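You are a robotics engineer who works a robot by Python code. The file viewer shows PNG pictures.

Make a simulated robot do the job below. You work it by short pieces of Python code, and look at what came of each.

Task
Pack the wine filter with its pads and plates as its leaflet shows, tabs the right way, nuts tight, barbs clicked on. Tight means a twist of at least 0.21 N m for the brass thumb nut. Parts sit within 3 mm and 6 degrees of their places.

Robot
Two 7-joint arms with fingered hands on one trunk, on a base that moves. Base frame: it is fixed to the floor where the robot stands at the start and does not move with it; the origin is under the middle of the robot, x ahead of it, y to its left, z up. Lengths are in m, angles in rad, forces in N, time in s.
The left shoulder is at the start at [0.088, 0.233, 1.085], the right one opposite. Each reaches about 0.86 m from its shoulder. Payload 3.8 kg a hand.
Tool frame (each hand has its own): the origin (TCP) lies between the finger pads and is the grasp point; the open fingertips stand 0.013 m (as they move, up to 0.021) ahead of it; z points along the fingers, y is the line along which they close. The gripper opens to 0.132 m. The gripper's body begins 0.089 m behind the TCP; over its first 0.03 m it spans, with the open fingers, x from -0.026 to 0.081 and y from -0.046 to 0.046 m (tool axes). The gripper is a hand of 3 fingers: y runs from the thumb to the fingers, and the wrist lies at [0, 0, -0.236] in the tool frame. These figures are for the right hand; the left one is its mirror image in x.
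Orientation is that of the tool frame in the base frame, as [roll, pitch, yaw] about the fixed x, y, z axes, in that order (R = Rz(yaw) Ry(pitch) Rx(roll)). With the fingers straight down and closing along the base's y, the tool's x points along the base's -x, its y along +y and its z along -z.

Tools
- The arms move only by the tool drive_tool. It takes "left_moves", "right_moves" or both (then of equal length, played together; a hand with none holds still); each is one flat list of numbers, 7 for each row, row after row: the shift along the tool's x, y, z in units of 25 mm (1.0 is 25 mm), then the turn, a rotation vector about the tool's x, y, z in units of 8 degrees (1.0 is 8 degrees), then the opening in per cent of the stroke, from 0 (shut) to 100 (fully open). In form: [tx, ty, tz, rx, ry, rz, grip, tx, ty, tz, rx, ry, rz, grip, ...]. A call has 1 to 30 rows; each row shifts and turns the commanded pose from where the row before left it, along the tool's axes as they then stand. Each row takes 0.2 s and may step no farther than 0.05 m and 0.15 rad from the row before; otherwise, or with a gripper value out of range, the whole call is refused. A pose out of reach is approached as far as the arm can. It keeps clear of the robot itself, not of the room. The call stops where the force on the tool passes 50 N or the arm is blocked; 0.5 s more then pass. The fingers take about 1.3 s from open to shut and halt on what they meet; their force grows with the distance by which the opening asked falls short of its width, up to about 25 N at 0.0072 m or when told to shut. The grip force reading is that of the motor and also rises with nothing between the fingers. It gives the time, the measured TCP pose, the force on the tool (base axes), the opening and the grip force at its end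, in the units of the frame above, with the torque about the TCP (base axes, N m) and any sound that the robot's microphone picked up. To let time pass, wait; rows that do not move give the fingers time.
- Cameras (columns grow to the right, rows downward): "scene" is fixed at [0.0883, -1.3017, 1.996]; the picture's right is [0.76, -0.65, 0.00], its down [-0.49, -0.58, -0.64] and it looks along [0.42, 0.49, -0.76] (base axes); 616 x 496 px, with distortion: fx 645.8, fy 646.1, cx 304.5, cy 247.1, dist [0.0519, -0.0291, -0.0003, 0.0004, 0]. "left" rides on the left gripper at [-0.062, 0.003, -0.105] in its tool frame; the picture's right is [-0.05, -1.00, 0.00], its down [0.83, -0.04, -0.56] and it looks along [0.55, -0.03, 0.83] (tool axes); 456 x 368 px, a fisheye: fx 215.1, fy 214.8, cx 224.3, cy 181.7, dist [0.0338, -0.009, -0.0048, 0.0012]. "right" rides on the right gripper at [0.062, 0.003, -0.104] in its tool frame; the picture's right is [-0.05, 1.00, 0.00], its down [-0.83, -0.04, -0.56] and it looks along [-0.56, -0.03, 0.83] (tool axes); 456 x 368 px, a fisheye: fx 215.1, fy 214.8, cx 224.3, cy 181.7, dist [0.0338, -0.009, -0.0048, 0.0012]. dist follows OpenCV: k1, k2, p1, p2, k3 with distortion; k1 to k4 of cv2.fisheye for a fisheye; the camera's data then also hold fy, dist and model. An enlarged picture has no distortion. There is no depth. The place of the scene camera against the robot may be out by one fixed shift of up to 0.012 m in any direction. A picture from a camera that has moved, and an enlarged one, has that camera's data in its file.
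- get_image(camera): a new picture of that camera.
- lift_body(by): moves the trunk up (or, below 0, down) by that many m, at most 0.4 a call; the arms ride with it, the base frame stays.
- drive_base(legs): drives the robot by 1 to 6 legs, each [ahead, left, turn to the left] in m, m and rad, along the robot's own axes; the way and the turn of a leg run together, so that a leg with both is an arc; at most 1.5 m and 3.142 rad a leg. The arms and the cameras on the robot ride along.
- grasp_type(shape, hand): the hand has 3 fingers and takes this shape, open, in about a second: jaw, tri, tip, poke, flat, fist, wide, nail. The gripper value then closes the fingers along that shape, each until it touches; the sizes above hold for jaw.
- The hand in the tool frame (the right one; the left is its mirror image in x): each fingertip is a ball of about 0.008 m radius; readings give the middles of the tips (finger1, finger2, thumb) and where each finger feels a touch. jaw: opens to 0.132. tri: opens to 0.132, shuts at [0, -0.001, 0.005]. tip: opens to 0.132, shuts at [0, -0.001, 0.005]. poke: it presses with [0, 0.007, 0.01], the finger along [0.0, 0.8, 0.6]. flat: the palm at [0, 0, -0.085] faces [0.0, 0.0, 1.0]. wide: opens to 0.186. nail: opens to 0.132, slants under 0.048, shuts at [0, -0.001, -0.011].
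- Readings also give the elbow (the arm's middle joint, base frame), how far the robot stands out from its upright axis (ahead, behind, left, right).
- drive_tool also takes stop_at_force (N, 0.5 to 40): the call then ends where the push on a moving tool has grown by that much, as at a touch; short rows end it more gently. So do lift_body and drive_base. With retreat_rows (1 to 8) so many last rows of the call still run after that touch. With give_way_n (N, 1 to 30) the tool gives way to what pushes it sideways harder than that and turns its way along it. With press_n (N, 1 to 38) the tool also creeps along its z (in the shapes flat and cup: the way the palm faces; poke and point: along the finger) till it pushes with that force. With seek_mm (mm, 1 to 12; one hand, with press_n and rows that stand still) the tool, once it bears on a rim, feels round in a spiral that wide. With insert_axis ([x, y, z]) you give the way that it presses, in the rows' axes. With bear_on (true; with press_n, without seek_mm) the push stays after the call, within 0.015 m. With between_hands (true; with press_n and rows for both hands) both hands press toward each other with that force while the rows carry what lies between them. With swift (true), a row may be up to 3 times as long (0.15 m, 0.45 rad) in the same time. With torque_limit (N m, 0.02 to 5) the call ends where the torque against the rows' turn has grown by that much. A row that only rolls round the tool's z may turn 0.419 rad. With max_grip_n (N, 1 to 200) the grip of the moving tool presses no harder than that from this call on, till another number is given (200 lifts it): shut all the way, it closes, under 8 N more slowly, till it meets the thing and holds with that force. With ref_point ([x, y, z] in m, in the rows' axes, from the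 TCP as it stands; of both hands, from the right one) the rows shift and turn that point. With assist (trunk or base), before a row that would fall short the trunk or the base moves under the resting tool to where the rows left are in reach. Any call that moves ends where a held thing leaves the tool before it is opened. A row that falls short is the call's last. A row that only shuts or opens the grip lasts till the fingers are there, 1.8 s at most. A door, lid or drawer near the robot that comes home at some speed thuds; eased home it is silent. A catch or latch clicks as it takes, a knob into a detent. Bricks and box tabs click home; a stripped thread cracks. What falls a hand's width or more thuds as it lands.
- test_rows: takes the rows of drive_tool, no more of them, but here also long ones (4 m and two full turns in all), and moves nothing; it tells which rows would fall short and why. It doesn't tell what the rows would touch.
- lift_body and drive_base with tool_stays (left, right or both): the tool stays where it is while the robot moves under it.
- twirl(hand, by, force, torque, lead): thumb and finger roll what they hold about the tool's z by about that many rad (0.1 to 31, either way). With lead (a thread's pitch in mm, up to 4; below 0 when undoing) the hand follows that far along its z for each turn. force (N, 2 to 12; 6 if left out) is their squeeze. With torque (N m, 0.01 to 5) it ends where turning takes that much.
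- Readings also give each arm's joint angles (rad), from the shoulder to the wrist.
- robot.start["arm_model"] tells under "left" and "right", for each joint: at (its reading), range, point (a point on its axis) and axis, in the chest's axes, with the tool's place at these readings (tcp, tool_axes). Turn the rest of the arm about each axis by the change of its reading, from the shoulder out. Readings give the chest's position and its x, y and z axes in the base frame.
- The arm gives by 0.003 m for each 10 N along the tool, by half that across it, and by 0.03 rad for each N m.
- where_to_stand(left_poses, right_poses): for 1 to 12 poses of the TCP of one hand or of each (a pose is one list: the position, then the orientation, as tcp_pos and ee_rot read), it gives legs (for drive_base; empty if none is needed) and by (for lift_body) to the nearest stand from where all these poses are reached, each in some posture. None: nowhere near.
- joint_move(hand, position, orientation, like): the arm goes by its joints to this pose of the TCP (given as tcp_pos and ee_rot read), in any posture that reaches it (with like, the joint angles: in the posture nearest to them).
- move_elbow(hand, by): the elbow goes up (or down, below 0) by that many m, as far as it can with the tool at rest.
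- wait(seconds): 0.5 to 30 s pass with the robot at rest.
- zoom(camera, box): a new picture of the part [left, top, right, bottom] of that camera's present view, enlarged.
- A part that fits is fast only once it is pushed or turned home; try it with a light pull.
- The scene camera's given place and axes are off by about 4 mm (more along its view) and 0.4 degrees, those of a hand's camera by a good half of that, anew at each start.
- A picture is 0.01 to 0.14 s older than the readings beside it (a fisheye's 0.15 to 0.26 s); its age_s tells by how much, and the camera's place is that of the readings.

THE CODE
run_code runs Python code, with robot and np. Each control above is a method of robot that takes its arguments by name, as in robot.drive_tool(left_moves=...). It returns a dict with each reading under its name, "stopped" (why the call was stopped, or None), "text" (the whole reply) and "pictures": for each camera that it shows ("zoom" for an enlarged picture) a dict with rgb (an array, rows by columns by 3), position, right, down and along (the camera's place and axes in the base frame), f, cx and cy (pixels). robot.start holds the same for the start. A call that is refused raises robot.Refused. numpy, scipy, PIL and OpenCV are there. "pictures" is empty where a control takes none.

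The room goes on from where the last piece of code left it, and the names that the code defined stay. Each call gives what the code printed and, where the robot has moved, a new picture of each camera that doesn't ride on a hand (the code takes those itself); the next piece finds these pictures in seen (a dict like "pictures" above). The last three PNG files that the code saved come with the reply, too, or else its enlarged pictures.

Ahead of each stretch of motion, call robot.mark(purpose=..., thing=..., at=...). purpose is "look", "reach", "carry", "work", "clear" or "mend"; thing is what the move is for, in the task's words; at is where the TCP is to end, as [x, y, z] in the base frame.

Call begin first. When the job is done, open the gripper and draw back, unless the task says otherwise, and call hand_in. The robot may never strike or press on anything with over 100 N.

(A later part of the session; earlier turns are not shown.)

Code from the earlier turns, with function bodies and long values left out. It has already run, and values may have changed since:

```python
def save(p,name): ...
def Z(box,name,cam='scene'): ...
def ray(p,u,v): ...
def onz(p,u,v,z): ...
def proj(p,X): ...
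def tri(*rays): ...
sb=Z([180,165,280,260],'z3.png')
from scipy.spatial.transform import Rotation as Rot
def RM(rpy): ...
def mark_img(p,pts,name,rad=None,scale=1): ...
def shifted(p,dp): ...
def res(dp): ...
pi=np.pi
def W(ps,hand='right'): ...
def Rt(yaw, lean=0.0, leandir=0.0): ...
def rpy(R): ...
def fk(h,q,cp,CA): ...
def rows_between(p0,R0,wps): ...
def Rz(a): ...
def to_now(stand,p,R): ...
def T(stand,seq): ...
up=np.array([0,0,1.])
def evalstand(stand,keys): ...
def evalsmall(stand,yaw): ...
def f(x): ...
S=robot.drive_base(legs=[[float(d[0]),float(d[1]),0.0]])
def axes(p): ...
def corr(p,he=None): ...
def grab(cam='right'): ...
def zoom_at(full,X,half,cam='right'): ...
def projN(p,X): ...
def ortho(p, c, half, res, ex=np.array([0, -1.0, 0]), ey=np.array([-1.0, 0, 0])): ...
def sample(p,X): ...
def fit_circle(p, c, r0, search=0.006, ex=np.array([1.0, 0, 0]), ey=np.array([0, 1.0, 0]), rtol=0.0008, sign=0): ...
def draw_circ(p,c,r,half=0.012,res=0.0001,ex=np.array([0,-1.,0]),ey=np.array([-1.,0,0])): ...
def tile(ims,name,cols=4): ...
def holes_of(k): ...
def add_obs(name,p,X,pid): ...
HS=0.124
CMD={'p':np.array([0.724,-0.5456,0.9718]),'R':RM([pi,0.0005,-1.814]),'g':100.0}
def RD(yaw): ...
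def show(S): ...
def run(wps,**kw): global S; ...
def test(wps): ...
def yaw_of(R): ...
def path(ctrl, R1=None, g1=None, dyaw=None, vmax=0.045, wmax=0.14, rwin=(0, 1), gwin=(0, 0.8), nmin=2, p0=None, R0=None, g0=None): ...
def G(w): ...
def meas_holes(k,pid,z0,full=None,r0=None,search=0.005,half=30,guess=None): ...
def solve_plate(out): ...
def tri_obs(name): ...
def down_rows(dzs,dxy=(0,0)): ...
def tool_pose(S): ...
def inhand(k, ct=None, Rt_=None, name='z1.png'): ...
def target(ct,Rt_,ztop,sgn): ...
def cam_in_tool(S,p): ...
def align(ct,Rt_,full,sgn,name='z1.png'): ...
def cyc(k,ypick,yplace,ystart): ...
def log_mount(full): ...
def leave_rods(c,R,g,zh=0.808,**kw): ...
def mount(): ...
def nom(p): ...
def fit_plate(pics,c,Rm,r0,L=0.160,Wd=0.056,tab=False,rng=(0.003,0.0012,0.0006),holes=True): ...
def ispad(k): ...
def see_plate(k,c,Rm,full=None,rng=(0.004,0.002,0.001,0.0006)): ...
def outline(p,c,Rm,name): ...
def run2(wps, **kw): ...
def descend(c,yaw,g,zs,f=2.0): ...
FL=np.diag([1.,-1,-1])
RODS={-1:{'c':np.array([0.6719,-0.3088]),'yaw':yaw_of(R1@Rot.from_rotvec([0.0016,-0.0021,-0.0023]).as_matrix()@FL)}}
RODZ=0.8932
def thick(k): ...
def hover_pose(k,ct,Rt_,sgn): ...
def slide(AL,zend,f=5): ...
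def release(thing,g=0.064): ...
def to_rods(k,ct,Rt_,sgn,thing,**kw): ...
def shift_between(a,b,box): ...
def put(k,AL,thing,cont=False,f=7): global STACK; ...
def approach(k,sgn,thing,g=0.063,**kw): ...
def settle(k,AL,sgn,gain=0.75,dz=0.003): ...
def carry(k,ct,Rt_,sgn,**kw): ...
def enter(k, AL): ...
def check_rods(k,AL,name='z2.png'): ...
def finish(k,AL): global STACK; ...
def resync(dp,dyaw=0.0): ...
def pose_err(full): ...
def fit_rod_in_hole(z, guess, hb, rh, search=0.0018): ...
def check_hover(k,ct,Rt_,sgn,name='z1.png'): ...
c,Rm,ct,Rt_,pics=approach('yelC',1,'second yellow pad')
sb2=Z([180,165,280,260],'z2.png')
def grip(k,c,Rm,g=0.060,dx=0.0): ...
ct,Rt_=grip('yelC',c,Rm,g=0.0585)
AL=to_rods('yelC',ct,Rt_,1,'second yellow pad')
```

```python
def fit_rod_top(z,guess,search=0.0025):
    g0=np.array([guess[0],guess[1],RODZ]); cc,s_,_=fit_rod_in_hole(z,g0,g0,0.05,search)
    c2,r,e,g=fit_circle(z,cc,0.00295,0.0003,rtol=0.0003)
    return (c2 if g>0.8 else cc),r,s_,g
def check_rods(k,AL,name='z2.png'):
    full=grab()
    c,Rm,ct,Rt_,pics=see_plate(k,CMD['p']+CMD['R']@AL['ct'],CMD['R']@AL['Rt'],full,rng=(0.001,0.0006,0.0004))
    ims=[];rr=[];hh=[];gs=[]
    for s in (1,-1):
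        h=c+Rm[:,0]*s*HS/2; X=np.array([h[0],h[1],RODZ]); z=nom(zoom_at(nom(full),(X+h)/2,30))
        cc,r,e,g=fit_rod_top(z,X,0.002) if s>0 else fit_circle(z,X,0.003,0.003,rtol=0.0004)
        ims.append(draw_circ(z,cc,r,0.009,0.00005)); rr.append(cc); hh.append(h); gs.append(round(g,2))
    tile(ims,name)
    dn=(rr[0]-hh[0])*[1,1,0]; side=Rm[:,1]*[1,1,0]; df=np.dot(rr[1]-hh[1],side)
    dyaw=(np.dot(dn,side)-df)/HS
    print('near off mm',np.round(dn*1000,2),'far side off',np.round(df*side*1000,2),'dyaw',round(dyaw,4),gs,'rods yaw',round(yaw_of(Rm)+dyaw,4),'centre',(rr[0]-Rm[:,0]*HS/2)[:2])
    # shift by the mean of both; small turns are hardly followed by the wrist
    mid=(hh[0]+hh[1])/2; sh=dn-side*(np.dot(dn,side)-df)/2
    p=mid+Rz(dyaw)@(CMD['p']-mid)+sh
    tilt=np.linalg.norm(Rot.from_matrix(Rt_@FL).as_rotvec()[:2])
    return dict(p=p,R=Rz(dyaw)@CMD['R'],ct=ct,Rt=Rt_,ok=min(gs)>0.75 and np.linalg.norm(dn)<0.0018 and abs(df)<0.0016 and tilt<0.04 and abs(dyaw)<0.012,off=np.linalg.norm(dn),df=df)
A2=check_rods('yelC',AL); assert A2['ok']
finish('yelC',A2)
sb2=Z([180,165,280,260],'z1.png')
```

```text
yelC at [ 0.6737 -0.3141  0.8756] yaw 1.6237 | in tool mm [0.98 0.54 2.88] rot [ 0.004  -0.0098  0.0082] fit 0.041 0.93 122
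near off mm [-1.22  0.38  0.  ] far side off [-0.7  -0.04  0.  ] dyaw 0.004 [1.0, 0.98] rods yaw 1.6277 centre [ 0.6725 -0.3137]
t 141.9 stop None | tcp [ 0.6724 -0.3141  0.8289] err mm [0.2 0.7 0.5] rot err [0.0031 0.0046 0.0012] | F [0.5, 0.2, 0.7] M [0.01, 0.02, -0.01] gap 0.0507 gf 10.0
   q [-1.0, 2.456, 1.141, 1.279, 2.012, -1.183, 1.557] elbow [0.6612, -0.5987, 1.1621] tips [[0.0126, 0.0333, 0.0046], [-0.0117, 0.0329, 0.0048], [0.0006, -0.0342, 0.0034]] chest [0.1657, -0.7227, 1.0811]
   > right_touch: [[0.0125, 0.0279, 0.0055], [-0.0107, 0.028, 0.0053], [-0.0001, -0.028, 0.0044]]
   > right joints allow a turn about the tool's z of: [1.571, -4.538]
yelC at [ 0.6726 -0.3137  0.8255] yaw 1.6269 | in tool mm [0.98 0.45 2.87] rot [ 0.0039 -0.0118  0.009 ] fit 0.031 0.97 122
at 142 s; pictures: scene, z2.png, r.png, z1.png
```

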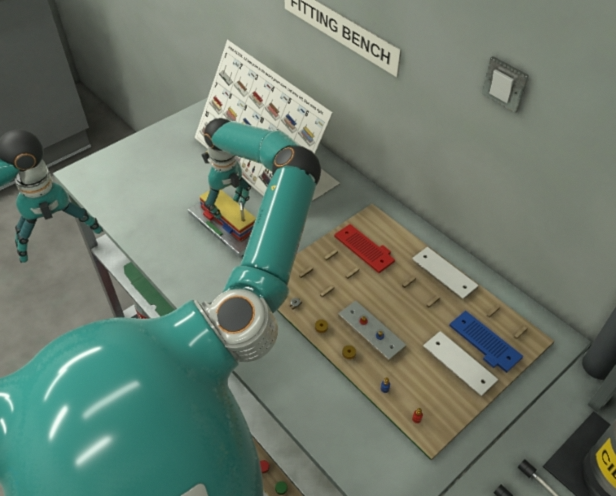

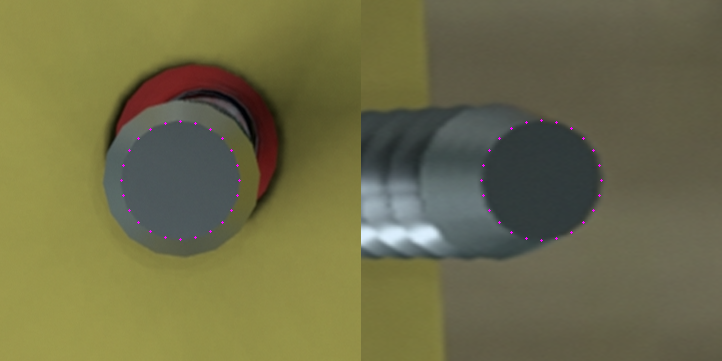

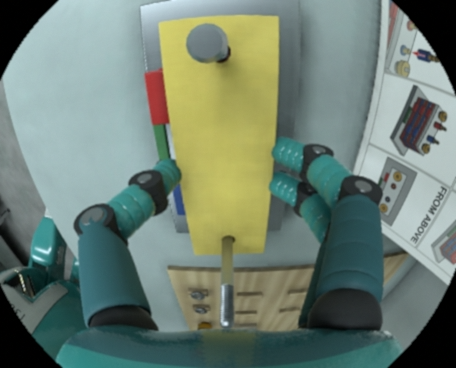

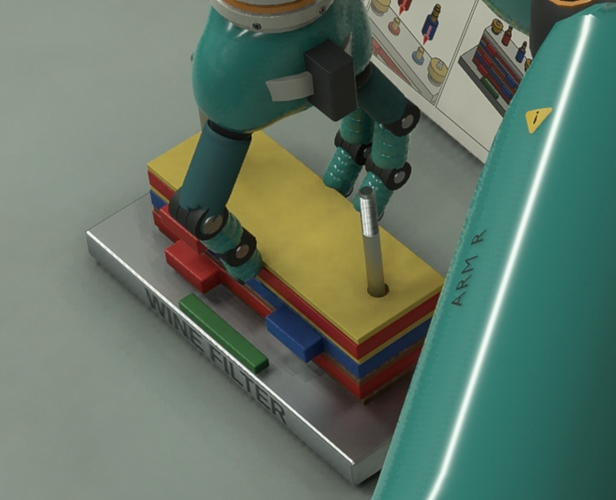

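```python
release('second yellow pad')
resync(np.array([0.0,0.0005,0.0]))
c,Rm,ct,Rt_,pics=approach('bluC',1,'second blue plate')
assert abs(ct[0])<0.006 and abs(ct[1])<0.005 and 0.026<ct[2]<0.036
ct,Rt_=grip('bluC',c,Rm,g=0.0595)
RODS[1]['yaw']=1.6238
AL=to_rods('bluC',ct,Rt_,1,'second blue plate')
sb2=Z([180,165,280,260],'z2.png')
```

```text
t 143.1 stop None | tcp [ 0.6725 -0.3142  0.8287] err mm [0.3 0.6 0.3] rot err [0.0031 0.0046 0.0012] | F [-0.2, -0.3, 0.0] M [-0.03, -0.01, -0.03] gap 0.0637 gf 0.0
   q [-1.0, 2.456, 1.141, 1.281, 2.012, -1.183, 1.557] elbow [0.6612, -0.5987, 1.1621] tips [[0.0117, 0.0395, 0.0052], [-0.0119, 0.0383, 0.0048], [-0.0003, -0.0411, 0.0048]] chest [0.1657, -0.7226, 1.081]
   > right_mean force: [-0.3, -0.11, 0.1]
   > right joints allow a turn about the tool's z of: [1.571, -4.538]
t 147.6 stop None | tcp [ 0.8952 -0.9744  0.8085] err mm [-0.6 -0.1  0.5] rot err [ 0.004   0.0027 -0.0018] | F [0.3, -0.4, 0.5] M [-0.01, 0.01, -0.01] gap 0.0637 gf 0.1
   q [-0.782, 0.922, 1.182, 1.257, 1.492, -1.553, 0.246] elbow [0.5984, -1.0233, 1.0537] tips [[0.0117, 0.0395, 0.0052], [-0.0114, 0.0405, 0.0046], [-0.0003, -0.0411, 0.0048]] chest [0.1646, -0.7221, 1.0747]
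   > right joints allow a turn about the tool's z of: [2.793, -3.142]
bluC at [ 0.8967 -0.9728  0.7788] yaw 1.5874 | in tool mm [ 1.48  0.95 29.19] rot [-0.0107 -0.0085  0.0003] fit 0.029 1.0 82
t 149.9 stop stopped in row 8 (right hand): the force on the tool changed by as much as was asked; the commanded pose now lies on the row's line, as far along as the tool got | tcp [ 0.8951 -0.9734  0.7838] err mm [0. 0. 0.] rot err [0. 0. 0.] | F [-0.4, 0.2, 0.4] M [0.04, -0.01, 0.01] gap 0.0593 gf 0.0
   q [-0.738, 0.911, 1.131, 1.253, 1.464, -1.517, 0.251] elbow [0.5997, -1.0225, 1.0381] tips [[0.012, 0.0374, 0.0047], [-0.0115, 0.0377, 0.004], [-0.0005, -0.039, 0.0037]] chest [0.1646, -0.7221, 1.0747]
   > right_touch: [[0.0106, 0.0377, 0.0147], -, -]
   > right joints allow a turn about the tool's z of: [2.793, -3.142]
   > stopped in row 8 (right hand): the force on the tool changed by as much as was asked; the commanded pose now lies on the row's line, as far along as the tool got
t 151.1 stop None | tcp [ 0.8953 -0.9732  0.7836] err mm [-1.  -0.4  0.8] rot err [-0.001   0.0006 -0.0044] | F [0.5, -0.7, 1.0] M [-0.01, -0.01, -0.03] gap 0.0513 gf 12.3
   q [-0.738, 0.913, 1.131, 1.253, 1.464, -1.517, 0.251] elbow [0.6038, -1.0225, 1.0384] tips [[0.0118, 0.0342, 0.005], [-0.0127, 0.0339, 0.0053], [0.0, -0.0342, 0.0041]] chest [0.1647, -0.7221, 1.0747]
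   > right_mean force: [0.11, -0.1, 0.44]
   > right_touch: [[0.0106, 0.0284, 0.0062], [-0.012, 0.0278, 0.0043], [0.0002, -0.0278, 0.004]]
   > right joints allow a turn about the tool's z of: [2.793, -3.142]
bluC at [ 0.897  -0.9741  0.778 ] yaw 1.5873 | in tool mm [-1.3   0.73  4.83] rot [-0.0074 -0.0042  0.0001] fit 0.029 0.95 82
t 156.2 stop None | tcp [ 0.6715 -0.3118  0.9144] err mm [-0.1 -0.   1.4] rot err [-0.0022  0.001  -0.0039] | F [-0.1, -0.5, -1.3] M [0.01, 0.0, 0.04] gap 0.0509 gf 12.0
   q [-0.862, 2.417, 1.236, 1.241, 2.0, -1.426, 1.573] elbow [0.6627, -0.6074, 1.1801] tips [[0.0118, 0.0342, 0.005], [-0.0127, 0.0339, 0.0053], [0.0, -0.0342, 0.0041]] chest [0.1648, -0.722, 1.0742]
   > right_touch: [[0.0112, 0.0285, 0.0049], [-0.0127, 0.0284, 0.0047], [-0.0005, -0.028, 0.005]]
   > right joints allow a turn about the tool's z of: [1.396, -4.538]
bluC at [ 0.6726 -0.3129  0.9081] yaw 1.6241 | in tool mm [-1.16  0.95  4.97] rot [-0.0177 -0.0039 -0.0002] fit 0.033 1.0 82
hole 5.14 0.96 vs model [-0.3  -0.18  0.  ] | rod score 8.4 visible 0.94 vs predicted [-1.3 -0.4  0. ] | off mm [-0.93 -0.4  -0.  ] pose err [-0.6  0.1  1.6] [-0.0032  0.0011 -0.0037] dyaw 0.0027
at 156 s; pictures: scene, z3.png, z1.png, z2.png
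```

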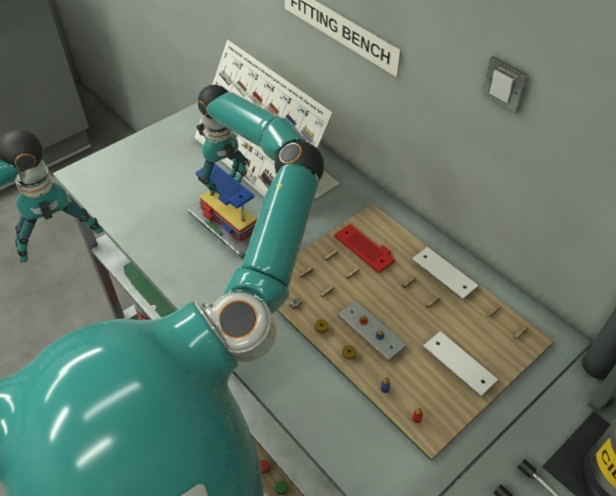

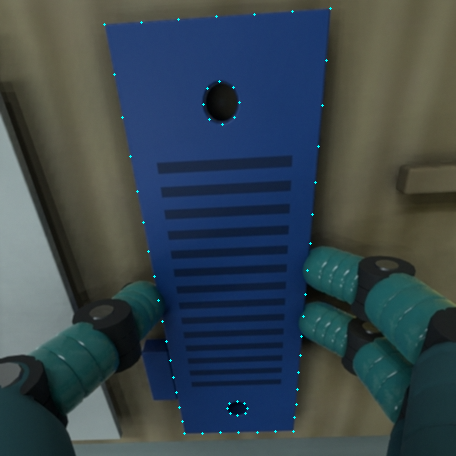

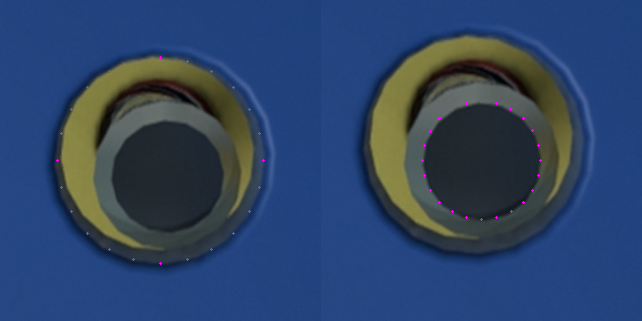

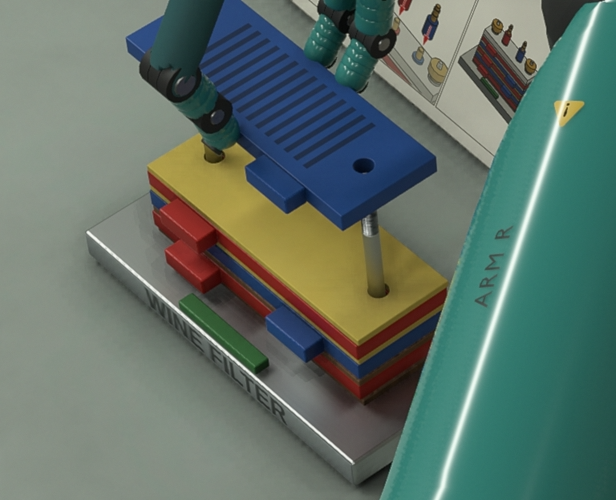

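```python
def damp(AL,gain=0.6):
    AL=dict(AL); AL['p']=CMD['p']+(AL['p']-CMD['p'])*gain; return AL
enter('bluC',damp(AL)); assert S['stopped'] is None
A2=check_rods('bluC',AL); assert A2['ok']
finish('bluC',damp(A2,0.85))
sb2=Z([180,165,280,260],'z1.png')
```

```text
t 158.2 stop None | tcp [ 0.672  -0.3103  0.8867] err mm [0.8 1.7 1.2] rot err [-0.0022  0.     -0.0066] | F [0.5, -0.3, -0.8] M [0.04, 0.03, 0.0] gap 0.0509 gf 11.8
   q [-0.906, 2.426, 1.215, 1.255, 2.002, -1.36, 1.576] elbow [0.662, -0.6078, 1.1729] tips [[0.0118, 0.0342, 0.005], [-0.0127, 0.0339, 0.0053], [0.0, -0.0342, 0.0041]] chest [0.1648, -0.7219, 1.0742]
   > right_touch: [[0.0109, 0.0276, 0.0049], [-0.0123, 0.0281, 0.0046], [0.0005, -0.028, 0.0053]]
   > right joints allow a turn about the tool's z of: [1.396, -4.538]
bluC at [ 0.6722 -0.3131  0.8805] yaw 1.6269 | in tool mm [-1.16  0.96  5.  ] rot [-0.0147 -0.0039 -0.0003] fit 0.027 1.0 82
near off mm [-0.55 -0.58  0.  ] far side off [-0.04 -0.   -0.  ] dyaw 0.0043 [1.0, 0.96] rods yaw 1.6312 centre [ 0.6716 -0.3137]
t 162.2 stop None | tcp [ 0.6698 -0.3113  0.8398] err mm [-1.1  1.2  0.3] rot err [-0.0031 -0.001  -0.0029] | F [1.3, -0.5, -0.2] M [-0.02, 0.04, -0.01] gap 0.0509 gf 12.0
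   q [-0.979, 2.45, 1.182, 1.267, 2.002, -1.25, 1.571] elbow [0.663, -0.6007, 1.1627] tips [[0.0118, 0.0342, 0.005], [-0.0127, 0.0339, 0.0053], [0.0, -0.0342, 0.0041]] chest [0.1648, -0.722, 1.0742]
   > right_touch: [[0.0115, 0.029, 0.0057], [-0.0117, 0.0291, 0.0053], [0.0, -0.027, 0.0051]]
   > right joints allow a turn about the tool's z of: [1.571, -4.538]
bluC at [ 0.672  -0.3135  0.8345] yaw 1.6289 | in tool mm [-1.15  1.07  5.01] rot [-0.0168  0.0044  0.002 ] fit 0.037 1.0 82
at 162 s; pictures: scene, z2.png, r.png, z1.png
```

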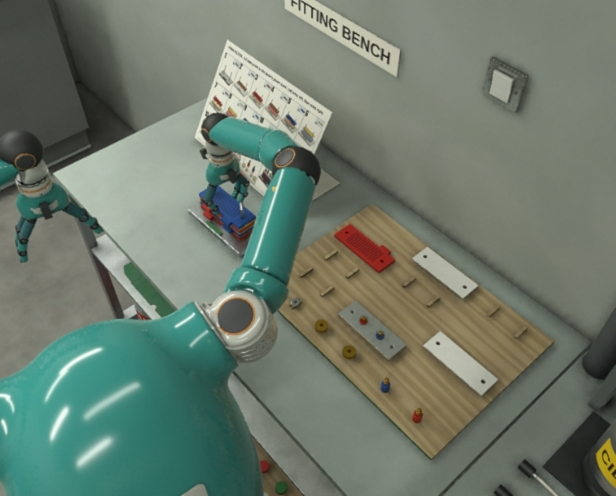

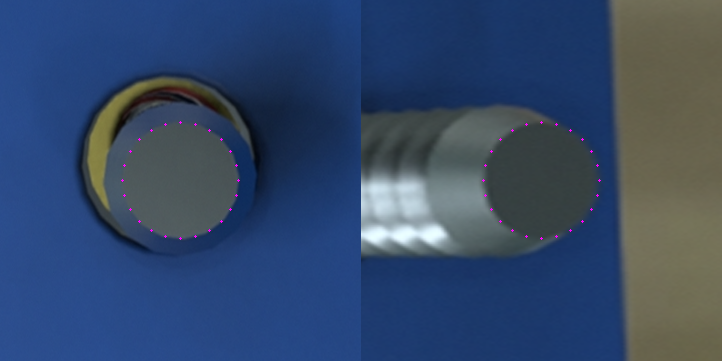

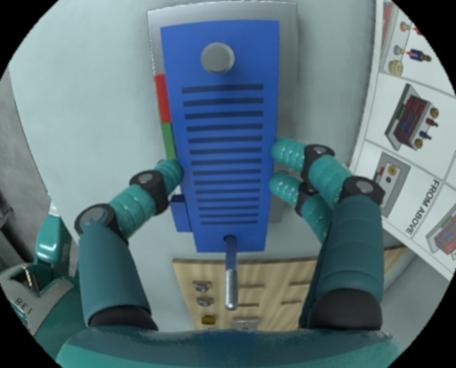

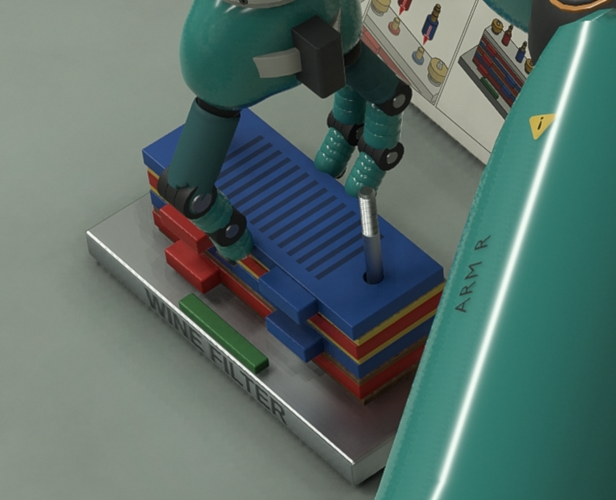

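```python
release('second blue plate')
resync(np.array([0.0,0.001,0.0007]),-0.002)
c,Rm,ct,Rt_,pics=approach('whC',1,'first white pad')
assert abs(ct[0])<0.006 and abs(ct[1])<0.005 and 0.025<ct[2]<0.033
ct,Rt_=grip('whC',c,Rm,g=0.0595)
RODS[1]['yaw']=1.6245; RODS[1]['c']=np.array([0.6720,-0.3131])
AL=to_rods('whC',ct,Rt_,1,'first white pad')
sb2=Z([180,165,280,260],'z2.png')
```

```text
t 163.3 stop None | tcp [ 0.6697 -0.3113  0.8398] err mm [-1.2  1.2  0.3] rot err [-0.0031 -0.001  -0.0029] | F [-0.1, -0.9, -0.5] M [0.01, 0.0, -0.02] gap 0.0636 gf 0.2
   q [-0.979, 2.45, 1.182, 1.267, 2.002, -1.25, 1.571] elbow [0.663, -0.6007, 1.1627] tips [[0.0126, 0.04, 0.005], [-0.0124, 0.0406, 0.0051], [0.0007, -0.0415, 0.0037]] chest [0.1647, -0.722, 1.0742]
   > right_mean force: [0.04, -0.16, -0.03]
   > right joints allow a turn about the tool's z of: [1.571, -4.538]
t 167.6 stop None | tcp [ 0.8085 -0.9757  0.8082] err mm [-0.2 -0.3  0.2] rot err [ 0.007   0.0017 -0.0008] | F [0.4, 0.1, 0.3] M [0.02, -0.01, -0.01] gap 0.0636 gf 0.0
   q [-0.866, 0.661, 1.232, 1.677, 1.47, -1.574, 0.394] elbow [0.5262, -1.0712, 1.0461] tips [[0.0126, 0.04, 0.005], [-0.0124, 0.0406, 0.0051], [0.0007, -0.0415, 0.0037]] chest [0.1647, -0.7222, 1.0751]
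   > right joints allow a turn about the tool's z of: [2.618, -3.316]
whC at [ 0.8076 -0.9757  0.7804] yaw 1.5802 | in tool mm [-0.2  -1.13 27.62] rot [-0.008  -0.0092  0.0075] fit 0.031 0.99 122
t 169.2 stop None | tcp [ 0.8072 -0.9748  0.7859] err mm [0.  0.9 1.6] rot err [ 0.006  -0.0015 -0.0023] | F [0.2, 0.4, 0.6] M [0.0, 0.02, 0.0] gap 0.0595 gf 0.0
   q [-0.834, 0.644, 1.187, 1.677, 1.433, -1.539, 0.401] elbow [0.5228, -1.0674, 1.0336] tips [[0.0122, 0.037, 0.005], [-0.0122, 0.0372, 0.0051], [0.0003, -0.0389, 0.0041]] chest [0.1647, -0.7222, 1.0751]
   > right joints allow a turn about the tool's z of: [2.793, -3.316]
t 170.3 stop None | tcp [ 0.8072 -0.9749  0.7859] err mm [0.  0.8 1.6] rot err [ 0.006  -0.0015 -0.0023] | F [0.2, -0.1, -0.1] M [-0.02, -0.01, 0.01] gap 0.0508 gf 10.1
   q [-0.834, 0.644, 1.185, 1.677, 1.433, -1.539, 0.401] elbow [0.5228, -1.0674, 1.0336] tips [[0.0123, 0.034, 0.0048], [-0.0126, 0.0341, 0.0048], [-0.0002, -0.035, 0.0041]] chest [0.1647, -0.7222, 1.0751]
   > right_mean force: [0.03, -0.09, -0.07]
   > right_touch: [[0.0111, 0.027, 0.0053], [-0.012, 0.028, 0.0045], [-0.0001, -0.0283, 0.0041]]
   > right joints allow a turn about the tool's z of: [2.793, -3.316]
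whC at [ 0.8073 -0.9756  0.7805] yaw 1.5832 | in tool mm [0.1  0.15 3.82] rot [-0.0004 -0.0119 -0.0029] fit 0.032 0.99 122
t 175.1 stop None | tcp [ 0.6708 -0.3143  0.9074] err mm [-1.1 -1.   0.4] rot err [ 0.0022 -0.0029  0.0014] | F [-0.3, -0.4, -0.6] M [-0.01, 0.02, 0.03] gap 0.0509 gf 10.2
   q [-0.89, 2.396, 1.269, 1.281, 1.965, -1.407, 1.595] elbow [0.6656, -0.6129, 1.179] tips [[0.0114, 0.0329, 0.0055], [-0.0126, 0.0341, 0.0048], [-0.0002, -0.035, 0.0041]] chest [0.1647, -0.7219, 1.0742]
   > right_touch: [[0.0111, 0.0273, 0.0048], [-0.012, 0.0283, 0.0052], [-0.0001, -0.0282, 0.0044]]
   > right joints allow a turn about the tool's z of: [1.396, -4.538]
whC at [ 0.6722 -0.3128  0.9035] yaw 1.6248 | in tool mm [0.44 0.39 3.56] rot [-0.0009  0.003  -0.0032] fit 0.05 0.99 122
hole 5.21 0.99 vs model [-0.09 -0.13  0.  ] | rod score 6.9 visible 0.81 vs predicted [ 0.4 -0.2  0. ] | off mm [ 1.43  0.22 -0.  ] pose err [-1.1 -0.7  1. ] [ 0.0029 -0.0023  0.0016] dyaw -0.0015
at 175 s; pictures: scene, z3.png, z1.png, z2.png
```

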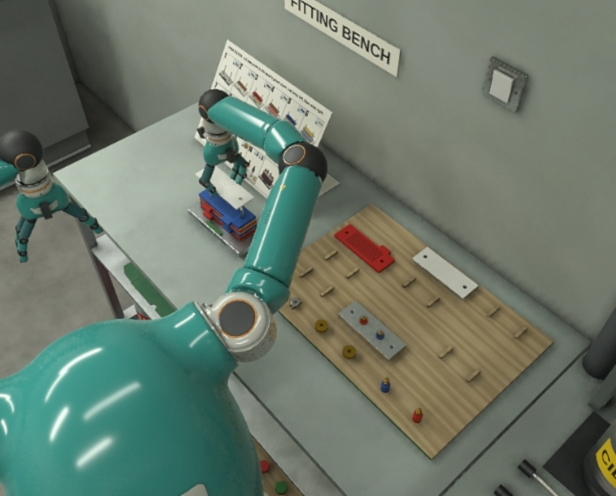

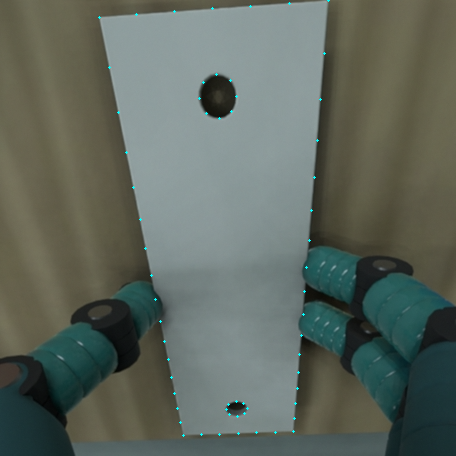

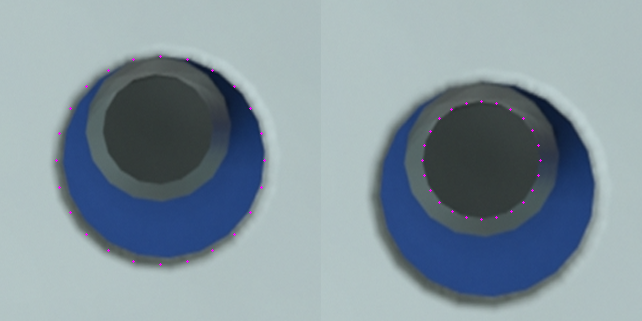

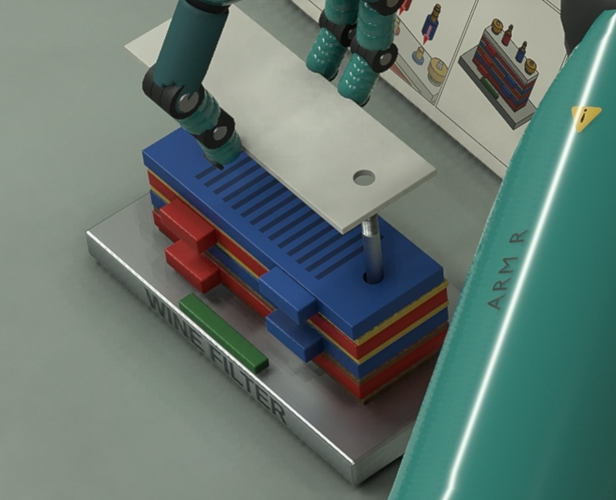

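```python
enter('whC',damp(AL,0.7)); assert S['stopped'] is None
A2=check_rods('whC',AL); assert A2['ok']
finish('whC',damp(A2,0.85))
sb2=Z([180,165,280,260],'z1.png')
```

```text
t 177.3 stop None | tcp [ 0.673  -0.3132  0.879 ] err mm [ 0.2 -0.1 -0.1] rot err [ 0.0042 -0.0028  0.0029] | F [-0.1, 0.2, 0.2] M [0.01, 0.01, 0.01] gap 0.0509 gf 9.7
   q [-0.901, 2.414, 1.189, 1.29, 1.993, -1.318, 1.587] elbow [0.6649, -0.6073, 1.1727] tips [[0.0114, 0.0329, 0.0055], [-0.0126, 0.0341, 0.0048], [-0.0002, -0.035, 0.0041]] chest [0.1648, -0.7221, 1.0744]
   > right_touch: [[0.0102, 0.0275, 0.0057], [-0.0119, 0.0281, 0.0048], [-0.0002, -0.0276, 0.0044]]
   > right joints allow a turn about the tool's z of: [1.396, -4.538]
whC at [ 0.6732 -0.3128  0.8753] yaw 1.6234 | in tool mm [0.2  0.41 3.71] rot [-0.0004  0.0041 -0.0033] fit 0.043 0.96 122
near off mm [-0.43 -0.09  0.  ] far side off [-0.7  -0.04 -0.  ] dyaw -0.0021 [1.0, 0.98] rods yaw 1.6212 centre [ 0.6728 -0.3129]
t 180.9 stop None | tcp [ 0.6721 -0.3133  0.8429] err mm [-0.2 -0.1  0.7] rot err [ 0.0021 -0.0019 -0.0029] | F [-1.0, 0.6, 1.5] M [0.02, 0.01, 0.02] gap 0.0509 gf 9.9
   q [-0.93, 2.44, 1.11, 1.3, 2.019, -1.211, 1.59] elbow [0.6619, -0.6021, 1.167] tips [[0.0114, 0.0329, 0.0055], [-0.0121, 0.0341, 0.0051], [-0.0002, -0.035, 0.0041]] chest [0.1649, -0.7206, 1.0766]
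   > right_touch: [[0.0111, 0.0275, 0.0049], [-0.0118, 0.0282, 0.0045], [-0.0001, -0.0274, 0.0034]]
   > right joints allow a turn about the tool's z of: [1.396, -4.538]
whC at [ 0.6726 -0.3129  0.8384] yaw 1.6193 | in tool mm [0.17 0.27 3.8 ] rot [ 0.0188 -0.01   -0.0013] fit 0.044 0.93 122
at 181 s; pictures: scene, z2.png, r.png, z1.png
```

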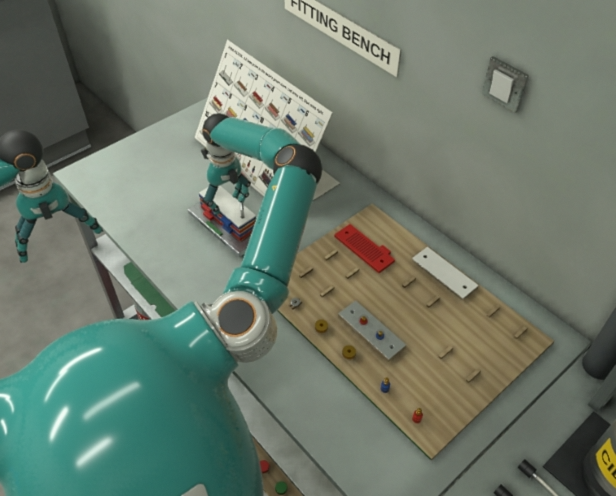

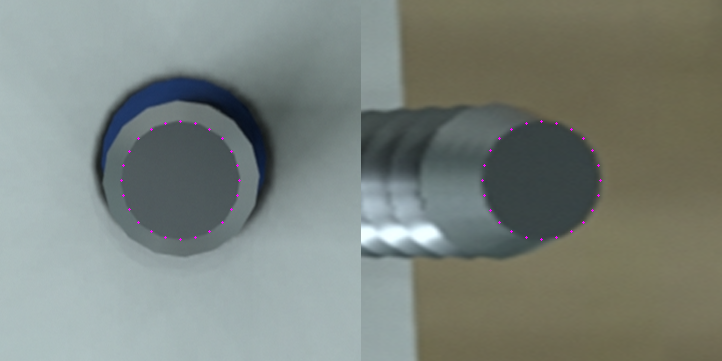

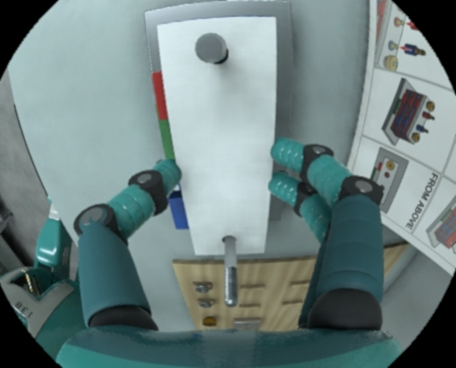

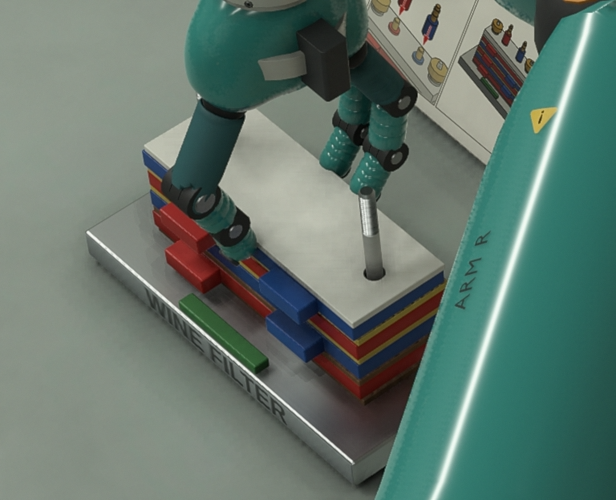

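```python
release('first white pad')
c,Rm,ct,Rt_,pics=approach('redA',1,'third red plate')
assert abs(ct[0])<0.007 and abs(ct[1])<0.005 and 0.026<ct[2]<0.036
ct,Rt_=grip('redA',c,Rm,g=0.0595)
RODS[-1]={'c':np.array([0.6706,-0.3078]),'yaw':1.6238-pi}
tpc,TRc=hover_pose('redA',ct,Rt_,-1); dy=(yaw_of(TRc)-yaw_of(CMD['R']))%(2*pi); print(dy)
p=CMD['p']
wp=path([p+up*0.09,[0.735,-0.53,0.928],tpc+[0,-0.03,0.018],tpc+up*0.010],TRc,dyaw=dy,rwin=(0.08,0.95),wmax=0.149)
wp+=[(tpc+up*dz,TRc,0.0) for dz in (0.004,0.0)]
t=test(wp).split('\n')[0]; print(len(wp),t); print(np.array([np.r_[w[0],yaw_of(w[1])] for w in wp]))
sb2=Z([180,165,280,260],'z2.png')
```

```text
t 182.2 stop None | tcp [ 0.6722 -0.3134  0.8428] err mm [-0.1 -0.2  0.6] rot err [ 0.0021 -0.0019 -0.0029] | F [-0.7, 0.8, -0.4] M [-0.01, 0.02, -0.01] gap 0.0631 gf 0.1
   q [-0.93, 2.44, 1.112, 1.302, 2.019, -1.211, 1.59] elbow [0.6612, -0.6023, 1.1678] tips [[0.0117, 0.0387, 0.0052], [-0.012, 0.0388, 0.0053], [-0.0003, -0.0412, 0.0043]] chest [0.1651, -0.7206, 1.0765]
   > right_mean force: [0.1, 0.0, 0.34]
   > right joints allow a turn about the tool's z of: [1.396, -4.538]
t 185.0 stop None | tcp [ 0.8756 -0.605   0.808 ] err mm [-0.2  1.4  0. ] rot err [ 0.002  -0.0016  0.0022] | F [-0.2, -0.2, -0.3] M [0.01, -0.02, 0.01] gap 0.0634 gf 0.0
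   q [-0.775, 1.663, 0.846, 1.452, 1.822, -1.241, 1.049] elbow [0.7111, -0.8404, 1.1318] tips [[0.0117, 0.0387, 0.0052], [-0.012, 0.0388, 0.0053], [-0.0003, -0.0412, 0.0043]] chest [0.1651, -0.7207, 1.0769]
   > right joints allow a turn about the tool's z of: [1.92, -4.014]
redA at [ 0.8775 -0.6055  0.7781] yaw 1.5852 | in tool mm [ 0.95  1.75 29.93] rot [-0.0048 -0.0067  0.0026] fit 0.024 0.87 82
t 187.2 stop stopped in row 7 (right hand): the force on the tool changed by as much as was asked; the commanded pose now lies on the row's line, as far along as the tool got | tcp [ 0.8762 -0.6048  0.7852] err mm [0. 0. 0.] rot err [0. 0. 0.] | F [-0.1, -0.6, -0.2] M [0.0, -0.01, 0.04] gap 0.059 gf 0.1
   q [-0.759, 1.702, 0.735, 1.433, 1.866, -1.148, 1.04] elbow [0.7132, -0.8295, 1.1344] tips [[0.0124, 0.0384, 0.0053], [-0.0116, 0.0376, 0.0053], [0.0005, -0.0392, 0.0045]] chest [0.165, -0.7206, 1.0768]
   > right_touch: [[0.0092, 0.039, 0.015], -, -]
   > right joints allow a turn about the tool's z of: [1.92, -4.014]
   > stopped in row 7 (right hand): the force on the tool changed by as much as was asked; the commanded pose now lies on the row's line, as far along as the tool got
t 188.3 stop None | tcp [ 0.8763 -0.6049  0.7851] err mm [-0.8  0.6  0.9] rot err [ 0.     -0.0006 -0.0032] | F [0.1, -0.6, 0.3] M [0.02, -0.03, -0.02] gap 0.0508 gf 11.6
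   q [-0.759, 1.702, 0.733, 1.433, 1.866, -1.148, 1.04] elbow [0.7151, -0.8309, 1.1335] tips [[0.012, 0.0339, 0.0046], [-0.0119, 0.0339, 0.0049], [0.0, -0.0346, 0.0036]] chest [0.1651, -0.7206, 1.0768]
   > right_mean force: [-0.11, -0.03, 0.22]
   > right_touch: [[0.0111, 0.0283, 0.0042], [-0.0121, 0.0283, 0.0061], [0.0003, -0.028, 0.004]]
   > right joints allow a turn about the tool's z of: [1.92, -4.014]
redA at [ 0.878  -0.6041  0.7793] yaw 1.5918 | in tool mm [1.39 0.88 4.86] rot [-0.0047 -0.006  -0.0066] fit 0.028 0.9 82
3.173600284995609
29 every row is in reach
[[ 0.8771 -0.6055  0.7915  1.5852]
 [ 0.8771 -0.6055  0.8062  1.5852]
 [ 0.8744 -0.604   0.8243  1.6125]
 [ 0.8678 -0.6006  0.841   1.7575]
 [ 0.8594 -0.5961  0.8567  1.9025]
 [ 0.849  -0.5905  0.8706  2.0476]
 [ 0.8368 -0.5841  0.8827  2.1926]
 [ 0.8231 -0.5768  0.8925  2.3377]
 [ 0.8085 -0.569   0.9002  2.4827]
 [ 0.7935 -0.5601  0.9057  2.6278]
 [ 0.7792 -0.5496  0.9107  2.7728]
 [ 0.7659 -0.5379  0.9152  2.9178]
 [ 0.7534 -0.525   0.9191  3.0629]
 [ 0.742  -0.511   0.9223 -3.0753]
 [ 0.7321 -0.4957  0.9248 -2.9302]
 [ 0.7231 -0.4799  0.9267 -2.7852]
 [ 0.715  -0.4635  0.9282 -2.6401]
 [ 0.7079 -0.4466  0.9292 -2.4951]
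 [ 0.7019 -0.4293  0.9296 -2.35  ]
 [ 0.6963 -0.4118  0.9297 -2.205 ]
 [ 0.6909 -0.3943  0.9297 -2.06  ]
 [ 0.6857 -0.3767  0.9295 -1.9149]
 [ 0.6808 -0.359   0.929  -1.7699]
 [ 0.6764 -0.3412  0.928  -1.6248]
 [ 0.6726 -0.3233  0.9265 -1.5244]
 [ 0.6714 -0.3117  0.9245 -1.5244]
 [ 0.6714 -0.3063  0.9231 -1.5244]
 [ 0.6714 -0.3063  0.9171 -1.5244]
 [ 0.6714 -0.3063  0.9131 -1.5244]]
at 188 s; pictures: scene, z1.png, z3.png, z2.png
```

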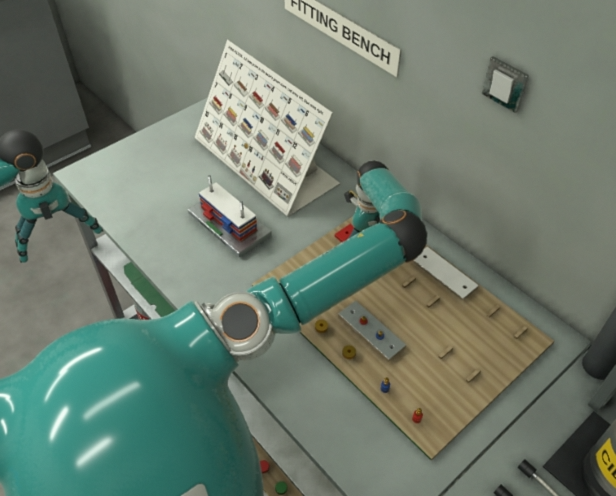

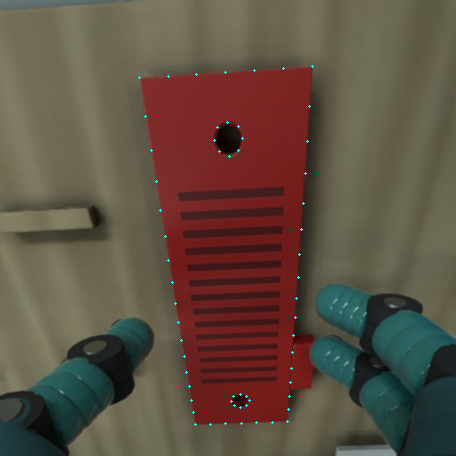

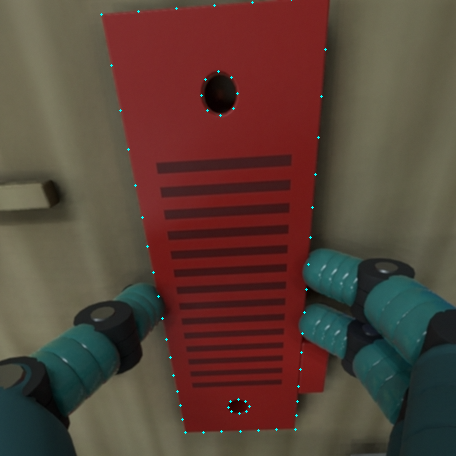

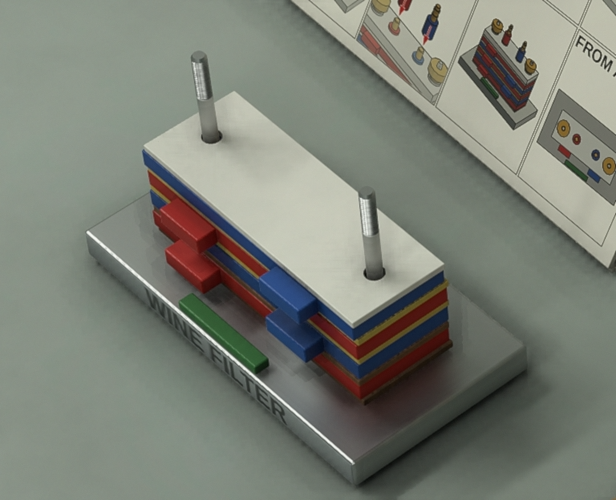

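```python
robot.mark(purpose='carry',thing='third red plate',at=[0.671,-0.307,0.852])
run(wp); assert S['stopped'] is None
AL=check_hover('redA',ct,Rt_,-1)
sb2=Z([180,165,280,260],'z2.png')
```

```text
t 194.4 stop None | tcp [ 0.6704 -0.3066  0.9121] err mm [-1.  -0.3 -1. ] rot err [ 0.0002 -0.0048 -0.0056] | F [-0.1, 0.0, -1.2] M [-0.03, -0.01, 0.02] gap 0.0508 gf 11.9
   q [-0.815, 2.454, 1.14, 1.223, 2.04, -1.4, -1.571] elbow [0.6531, -0.6031, 1.186] tips [[0.012, 0.0339, 0.0046], [-0.0119, 0.0339, 0.0049], [0.0, -0.0346, 0.0036]] chest [0.1651, -0.7205, 1.0766]
   > right_touch: [[0.0112, 0.0279, 0.0052], [-0.0117, 0.0283, 0.0051], [0.0002, -0.0278, 0.0047]]
   > right joints allow a turn about the tool's z of: [4.712, -1.396]
redA at [ 0.6707 -0.3078  0.9081] yaw -1.5203 | in tool mm [1.37 0.78 4.93] rot [-0.0045 -0.0051 -0.004 ] fit 0.03 1.0 82
hole 5.14 1.0 vs model [ 0.33 -0.22  0.  ] | rod score 9.0 visible 0.8 vs predicted [-0.3 -1.4  0. ] | off mm [ 1.86 -0.35 -0.  ] pose err [-2.2 -0.8 -0.6] [-0.0008 -0.0038 -0.0049] dyaw 0.0065
at 194 s; pictures: scene, z1.png, z2.png
```

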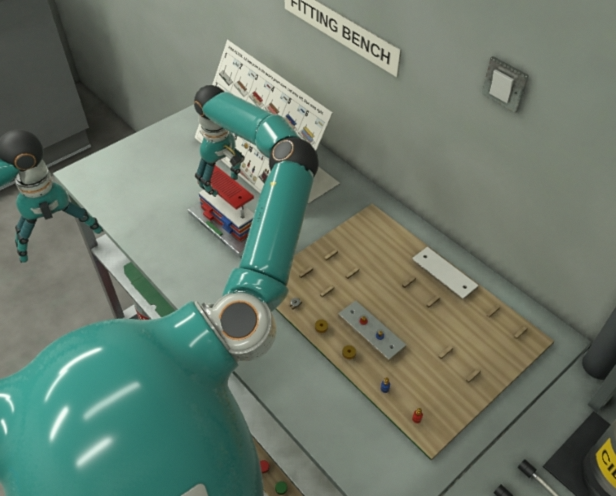

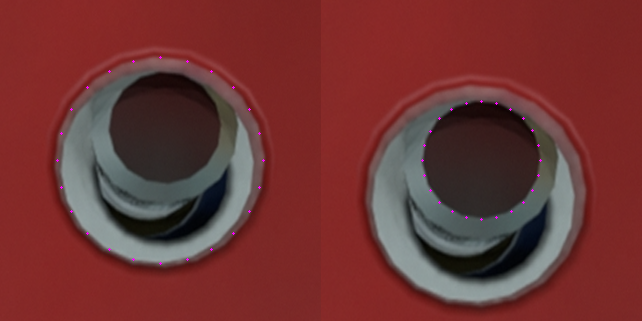

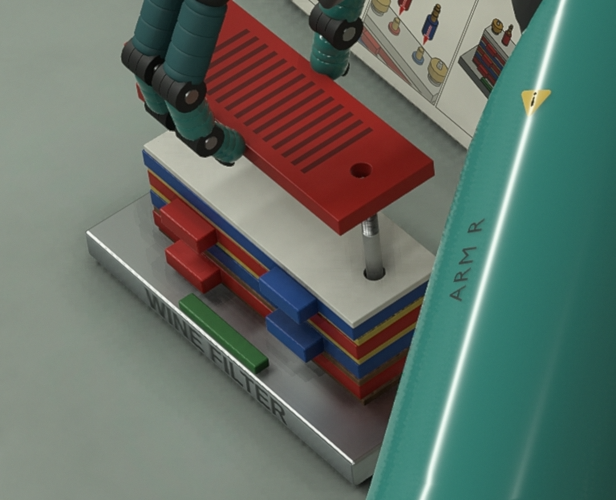

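```python
enter('redA',damp(AL,0.8)); assert S['stopped'] is None
A2=check_rods('redA',AL); assert A2['ok']
finish('redA',damp(A2,0.85))
sb2=Z([180,165,280,260],'z1.png')
```

```text
t 196.5 stop None | tcp [ 0.672  -0.3061  0.8849] err mm [-0.5  0.5 -0.5] rot err [-0.0027 -0.005  -0.002 ] | F [-0.2, 0.2, -0.2] M [-0.02, 0.02, 0.04] gap 0.0508 gf 11.7
   q [-0.864, 2.463, 1.126, 1.232, 2.04, -1.332, -1.58] elbow [0.6553, -0.5969, 1.1798] tips [[0.012, 0.0339, 0.0046], [-0.0119, 0.0339, 0.0049], [0.0, -0.0346, 0.0036]] chest [0.1651, -0.7205, 1.0766]
   > right_touch: [[0.0104, 0.0273, 0.0051], [-0.012, 0.0284, 0.0051], [0.0003, -0.0275, 0.0041]]
   > right joints allow a turn about the tool's z of: [4.712, -1.396]
redA at [ 0.6719 -0.3081  0.8805] yaw -1.5137 | in tool mm [1.4  0.78 4.89] rot [-0.0051 -0.0049 -0.0042] fit 0.022 1.0 82
near off mm [-0.21 -0.21  0.  ] far side off [-0.08 -0.    0.  ] dyaw -0.0011 [1.0, 1.0] rods yaw -1.5148 centre [ 0.6717 -0.3083]
t 200.3 stop stopped in row 14 (right hand): the force on the tool changed by as much as was asked; the commanded pose now lies on the row's line, as far along as the tool got | tcp [ 0.6719 -0.3083  0.8552] err mm [0. 0. 0.] rot err [0. 0. 0.] | F [1.0, -0.7, 0.8] M [0.01, 0.05, 0.01] gap 0.0508 gf 12.0
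   q [-0.915, 2.475, 1.11, 1.243, 2.04, -1.262, -1.578] elbow [0.6531, -0.5949, 1.1704] tips [[0.012, 0.0339, 0.0046], [-0.0119, 0.0339, 0.0049], [0.0, -0.0346, 0.0036]] chest [0.165, -0.7207, 1.0766]
   > right_touch: [[0.0114, 0.0281, 0.0045], [-0.012, 0.0281, 0.0052], [0.0002, -0.0279, 0.0034]]
   > right joints allow a turn about the tool's z of: [4.538, -1.396]
   > stopped in row 14 (right hand): the force on the tool changed by as much as was asked; the commanded pose now lies on the row's line, as far along as the tool got
redA at [ 0.6719 -0.3083  0.8505] yaw -1.5145 | in tool mm [1.41 0.66 4.68] rot [-0.0115 -0.0107 -0.0046] fit 0.017 1.0 82
at 200 s; pictures: scene, z2.png, r.png, z1.png
```

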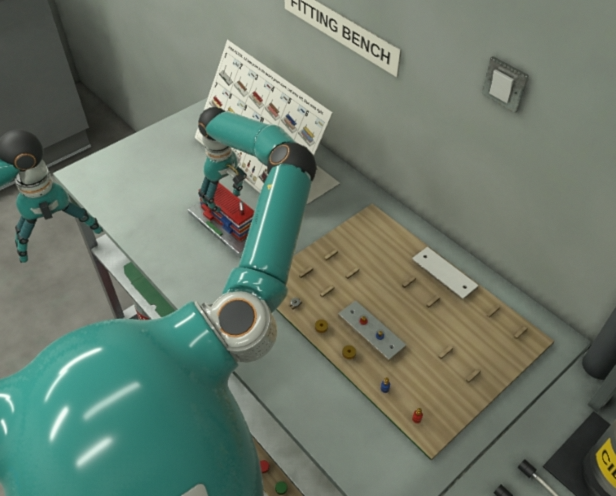

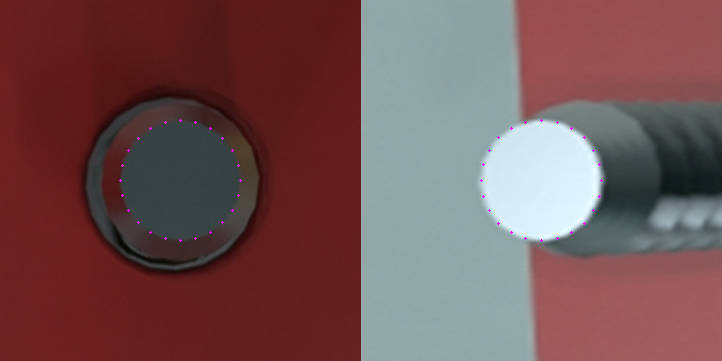

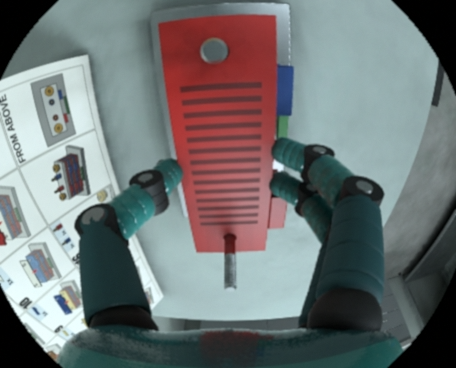

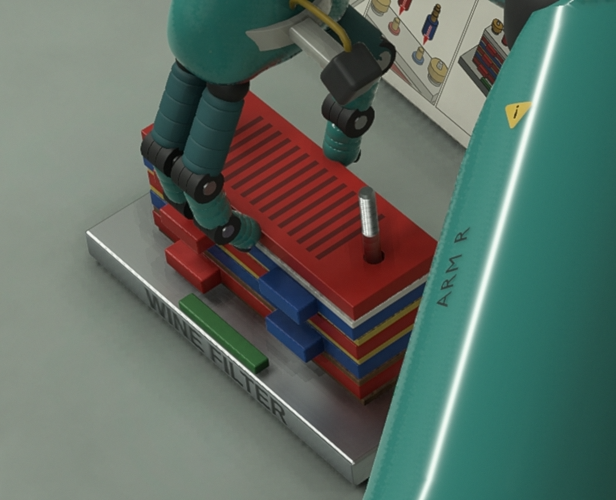

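```python
STACK=0.8502
release('third red plate')
c,Rm,ct,Rt_,pics=approach('whB',-1,'second white pad')
sb2=Z([195,172,270,247],'z2.png'); Z([400,50,456,130],'z3.png','left');
```

```text
t 201.4 stop None | tcp [ 0.6721 -0.3083  0.8549] err mm [-0.3 -1.5 -0.3] rot err [-0.0027 -0.005  -0.0009] | F [-1.1, 0.2, 0.2] M [-0.04, 0.02, -0.05] gap 0.0634 gf 0.0
   q [-0.915, 2.475, 1.108, 1.244, 2.039, -1.262, -1.576] elbow [0.6531, -0.5949, 1.1704] tips [[0.0124, 0.0385, 0.0049], [-0.0118, 0.0396, 0.0052], [-0.0003, -0.0409, 0.0037]] chest [0.1651, -0.7206, 1.0766]
   > right_mean force: [0.24, 0.11, 0.64]
   > right joints allow a turn about the tool's z of: [4.538, -1.396]
t 205.1 stop None | tcp [ 0.9676 -0.7819  0.8085] err mm [-0.2  1.5  0.5] rot err [-0.001   0.0006 -0.0012] | F [0.9, 0.5, 0.5] M [0.0, 0.01, -0.03] gap 0.0636 gf 0.1
   q [-0.609, 1.407, 0.85, 1.045, 1.695, -1.435, -2.641] elbow [0.6959, -0.9028, 1.0824] tips [[0.0124, 0.0385, 0.0049], [-0.0118, 0.0396, 0.0052], [-0.0003, -0.0409, 0.0037]] chest [0.1646, -0.7197, 1.0758]
   > right joints allow a turn about the tool's z of: [5.76, -0.349]
whB at [ 0.9684 -0.783   0.7802] yaw -1.5548 | in tool mm [-0.33 -0.63 27.76] rot [-0.0046 -0.0057  0.001 ] fit 0.03 0.93 122
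at 205 s; pictures: scene, z1.png, z2.png, z3.png
```

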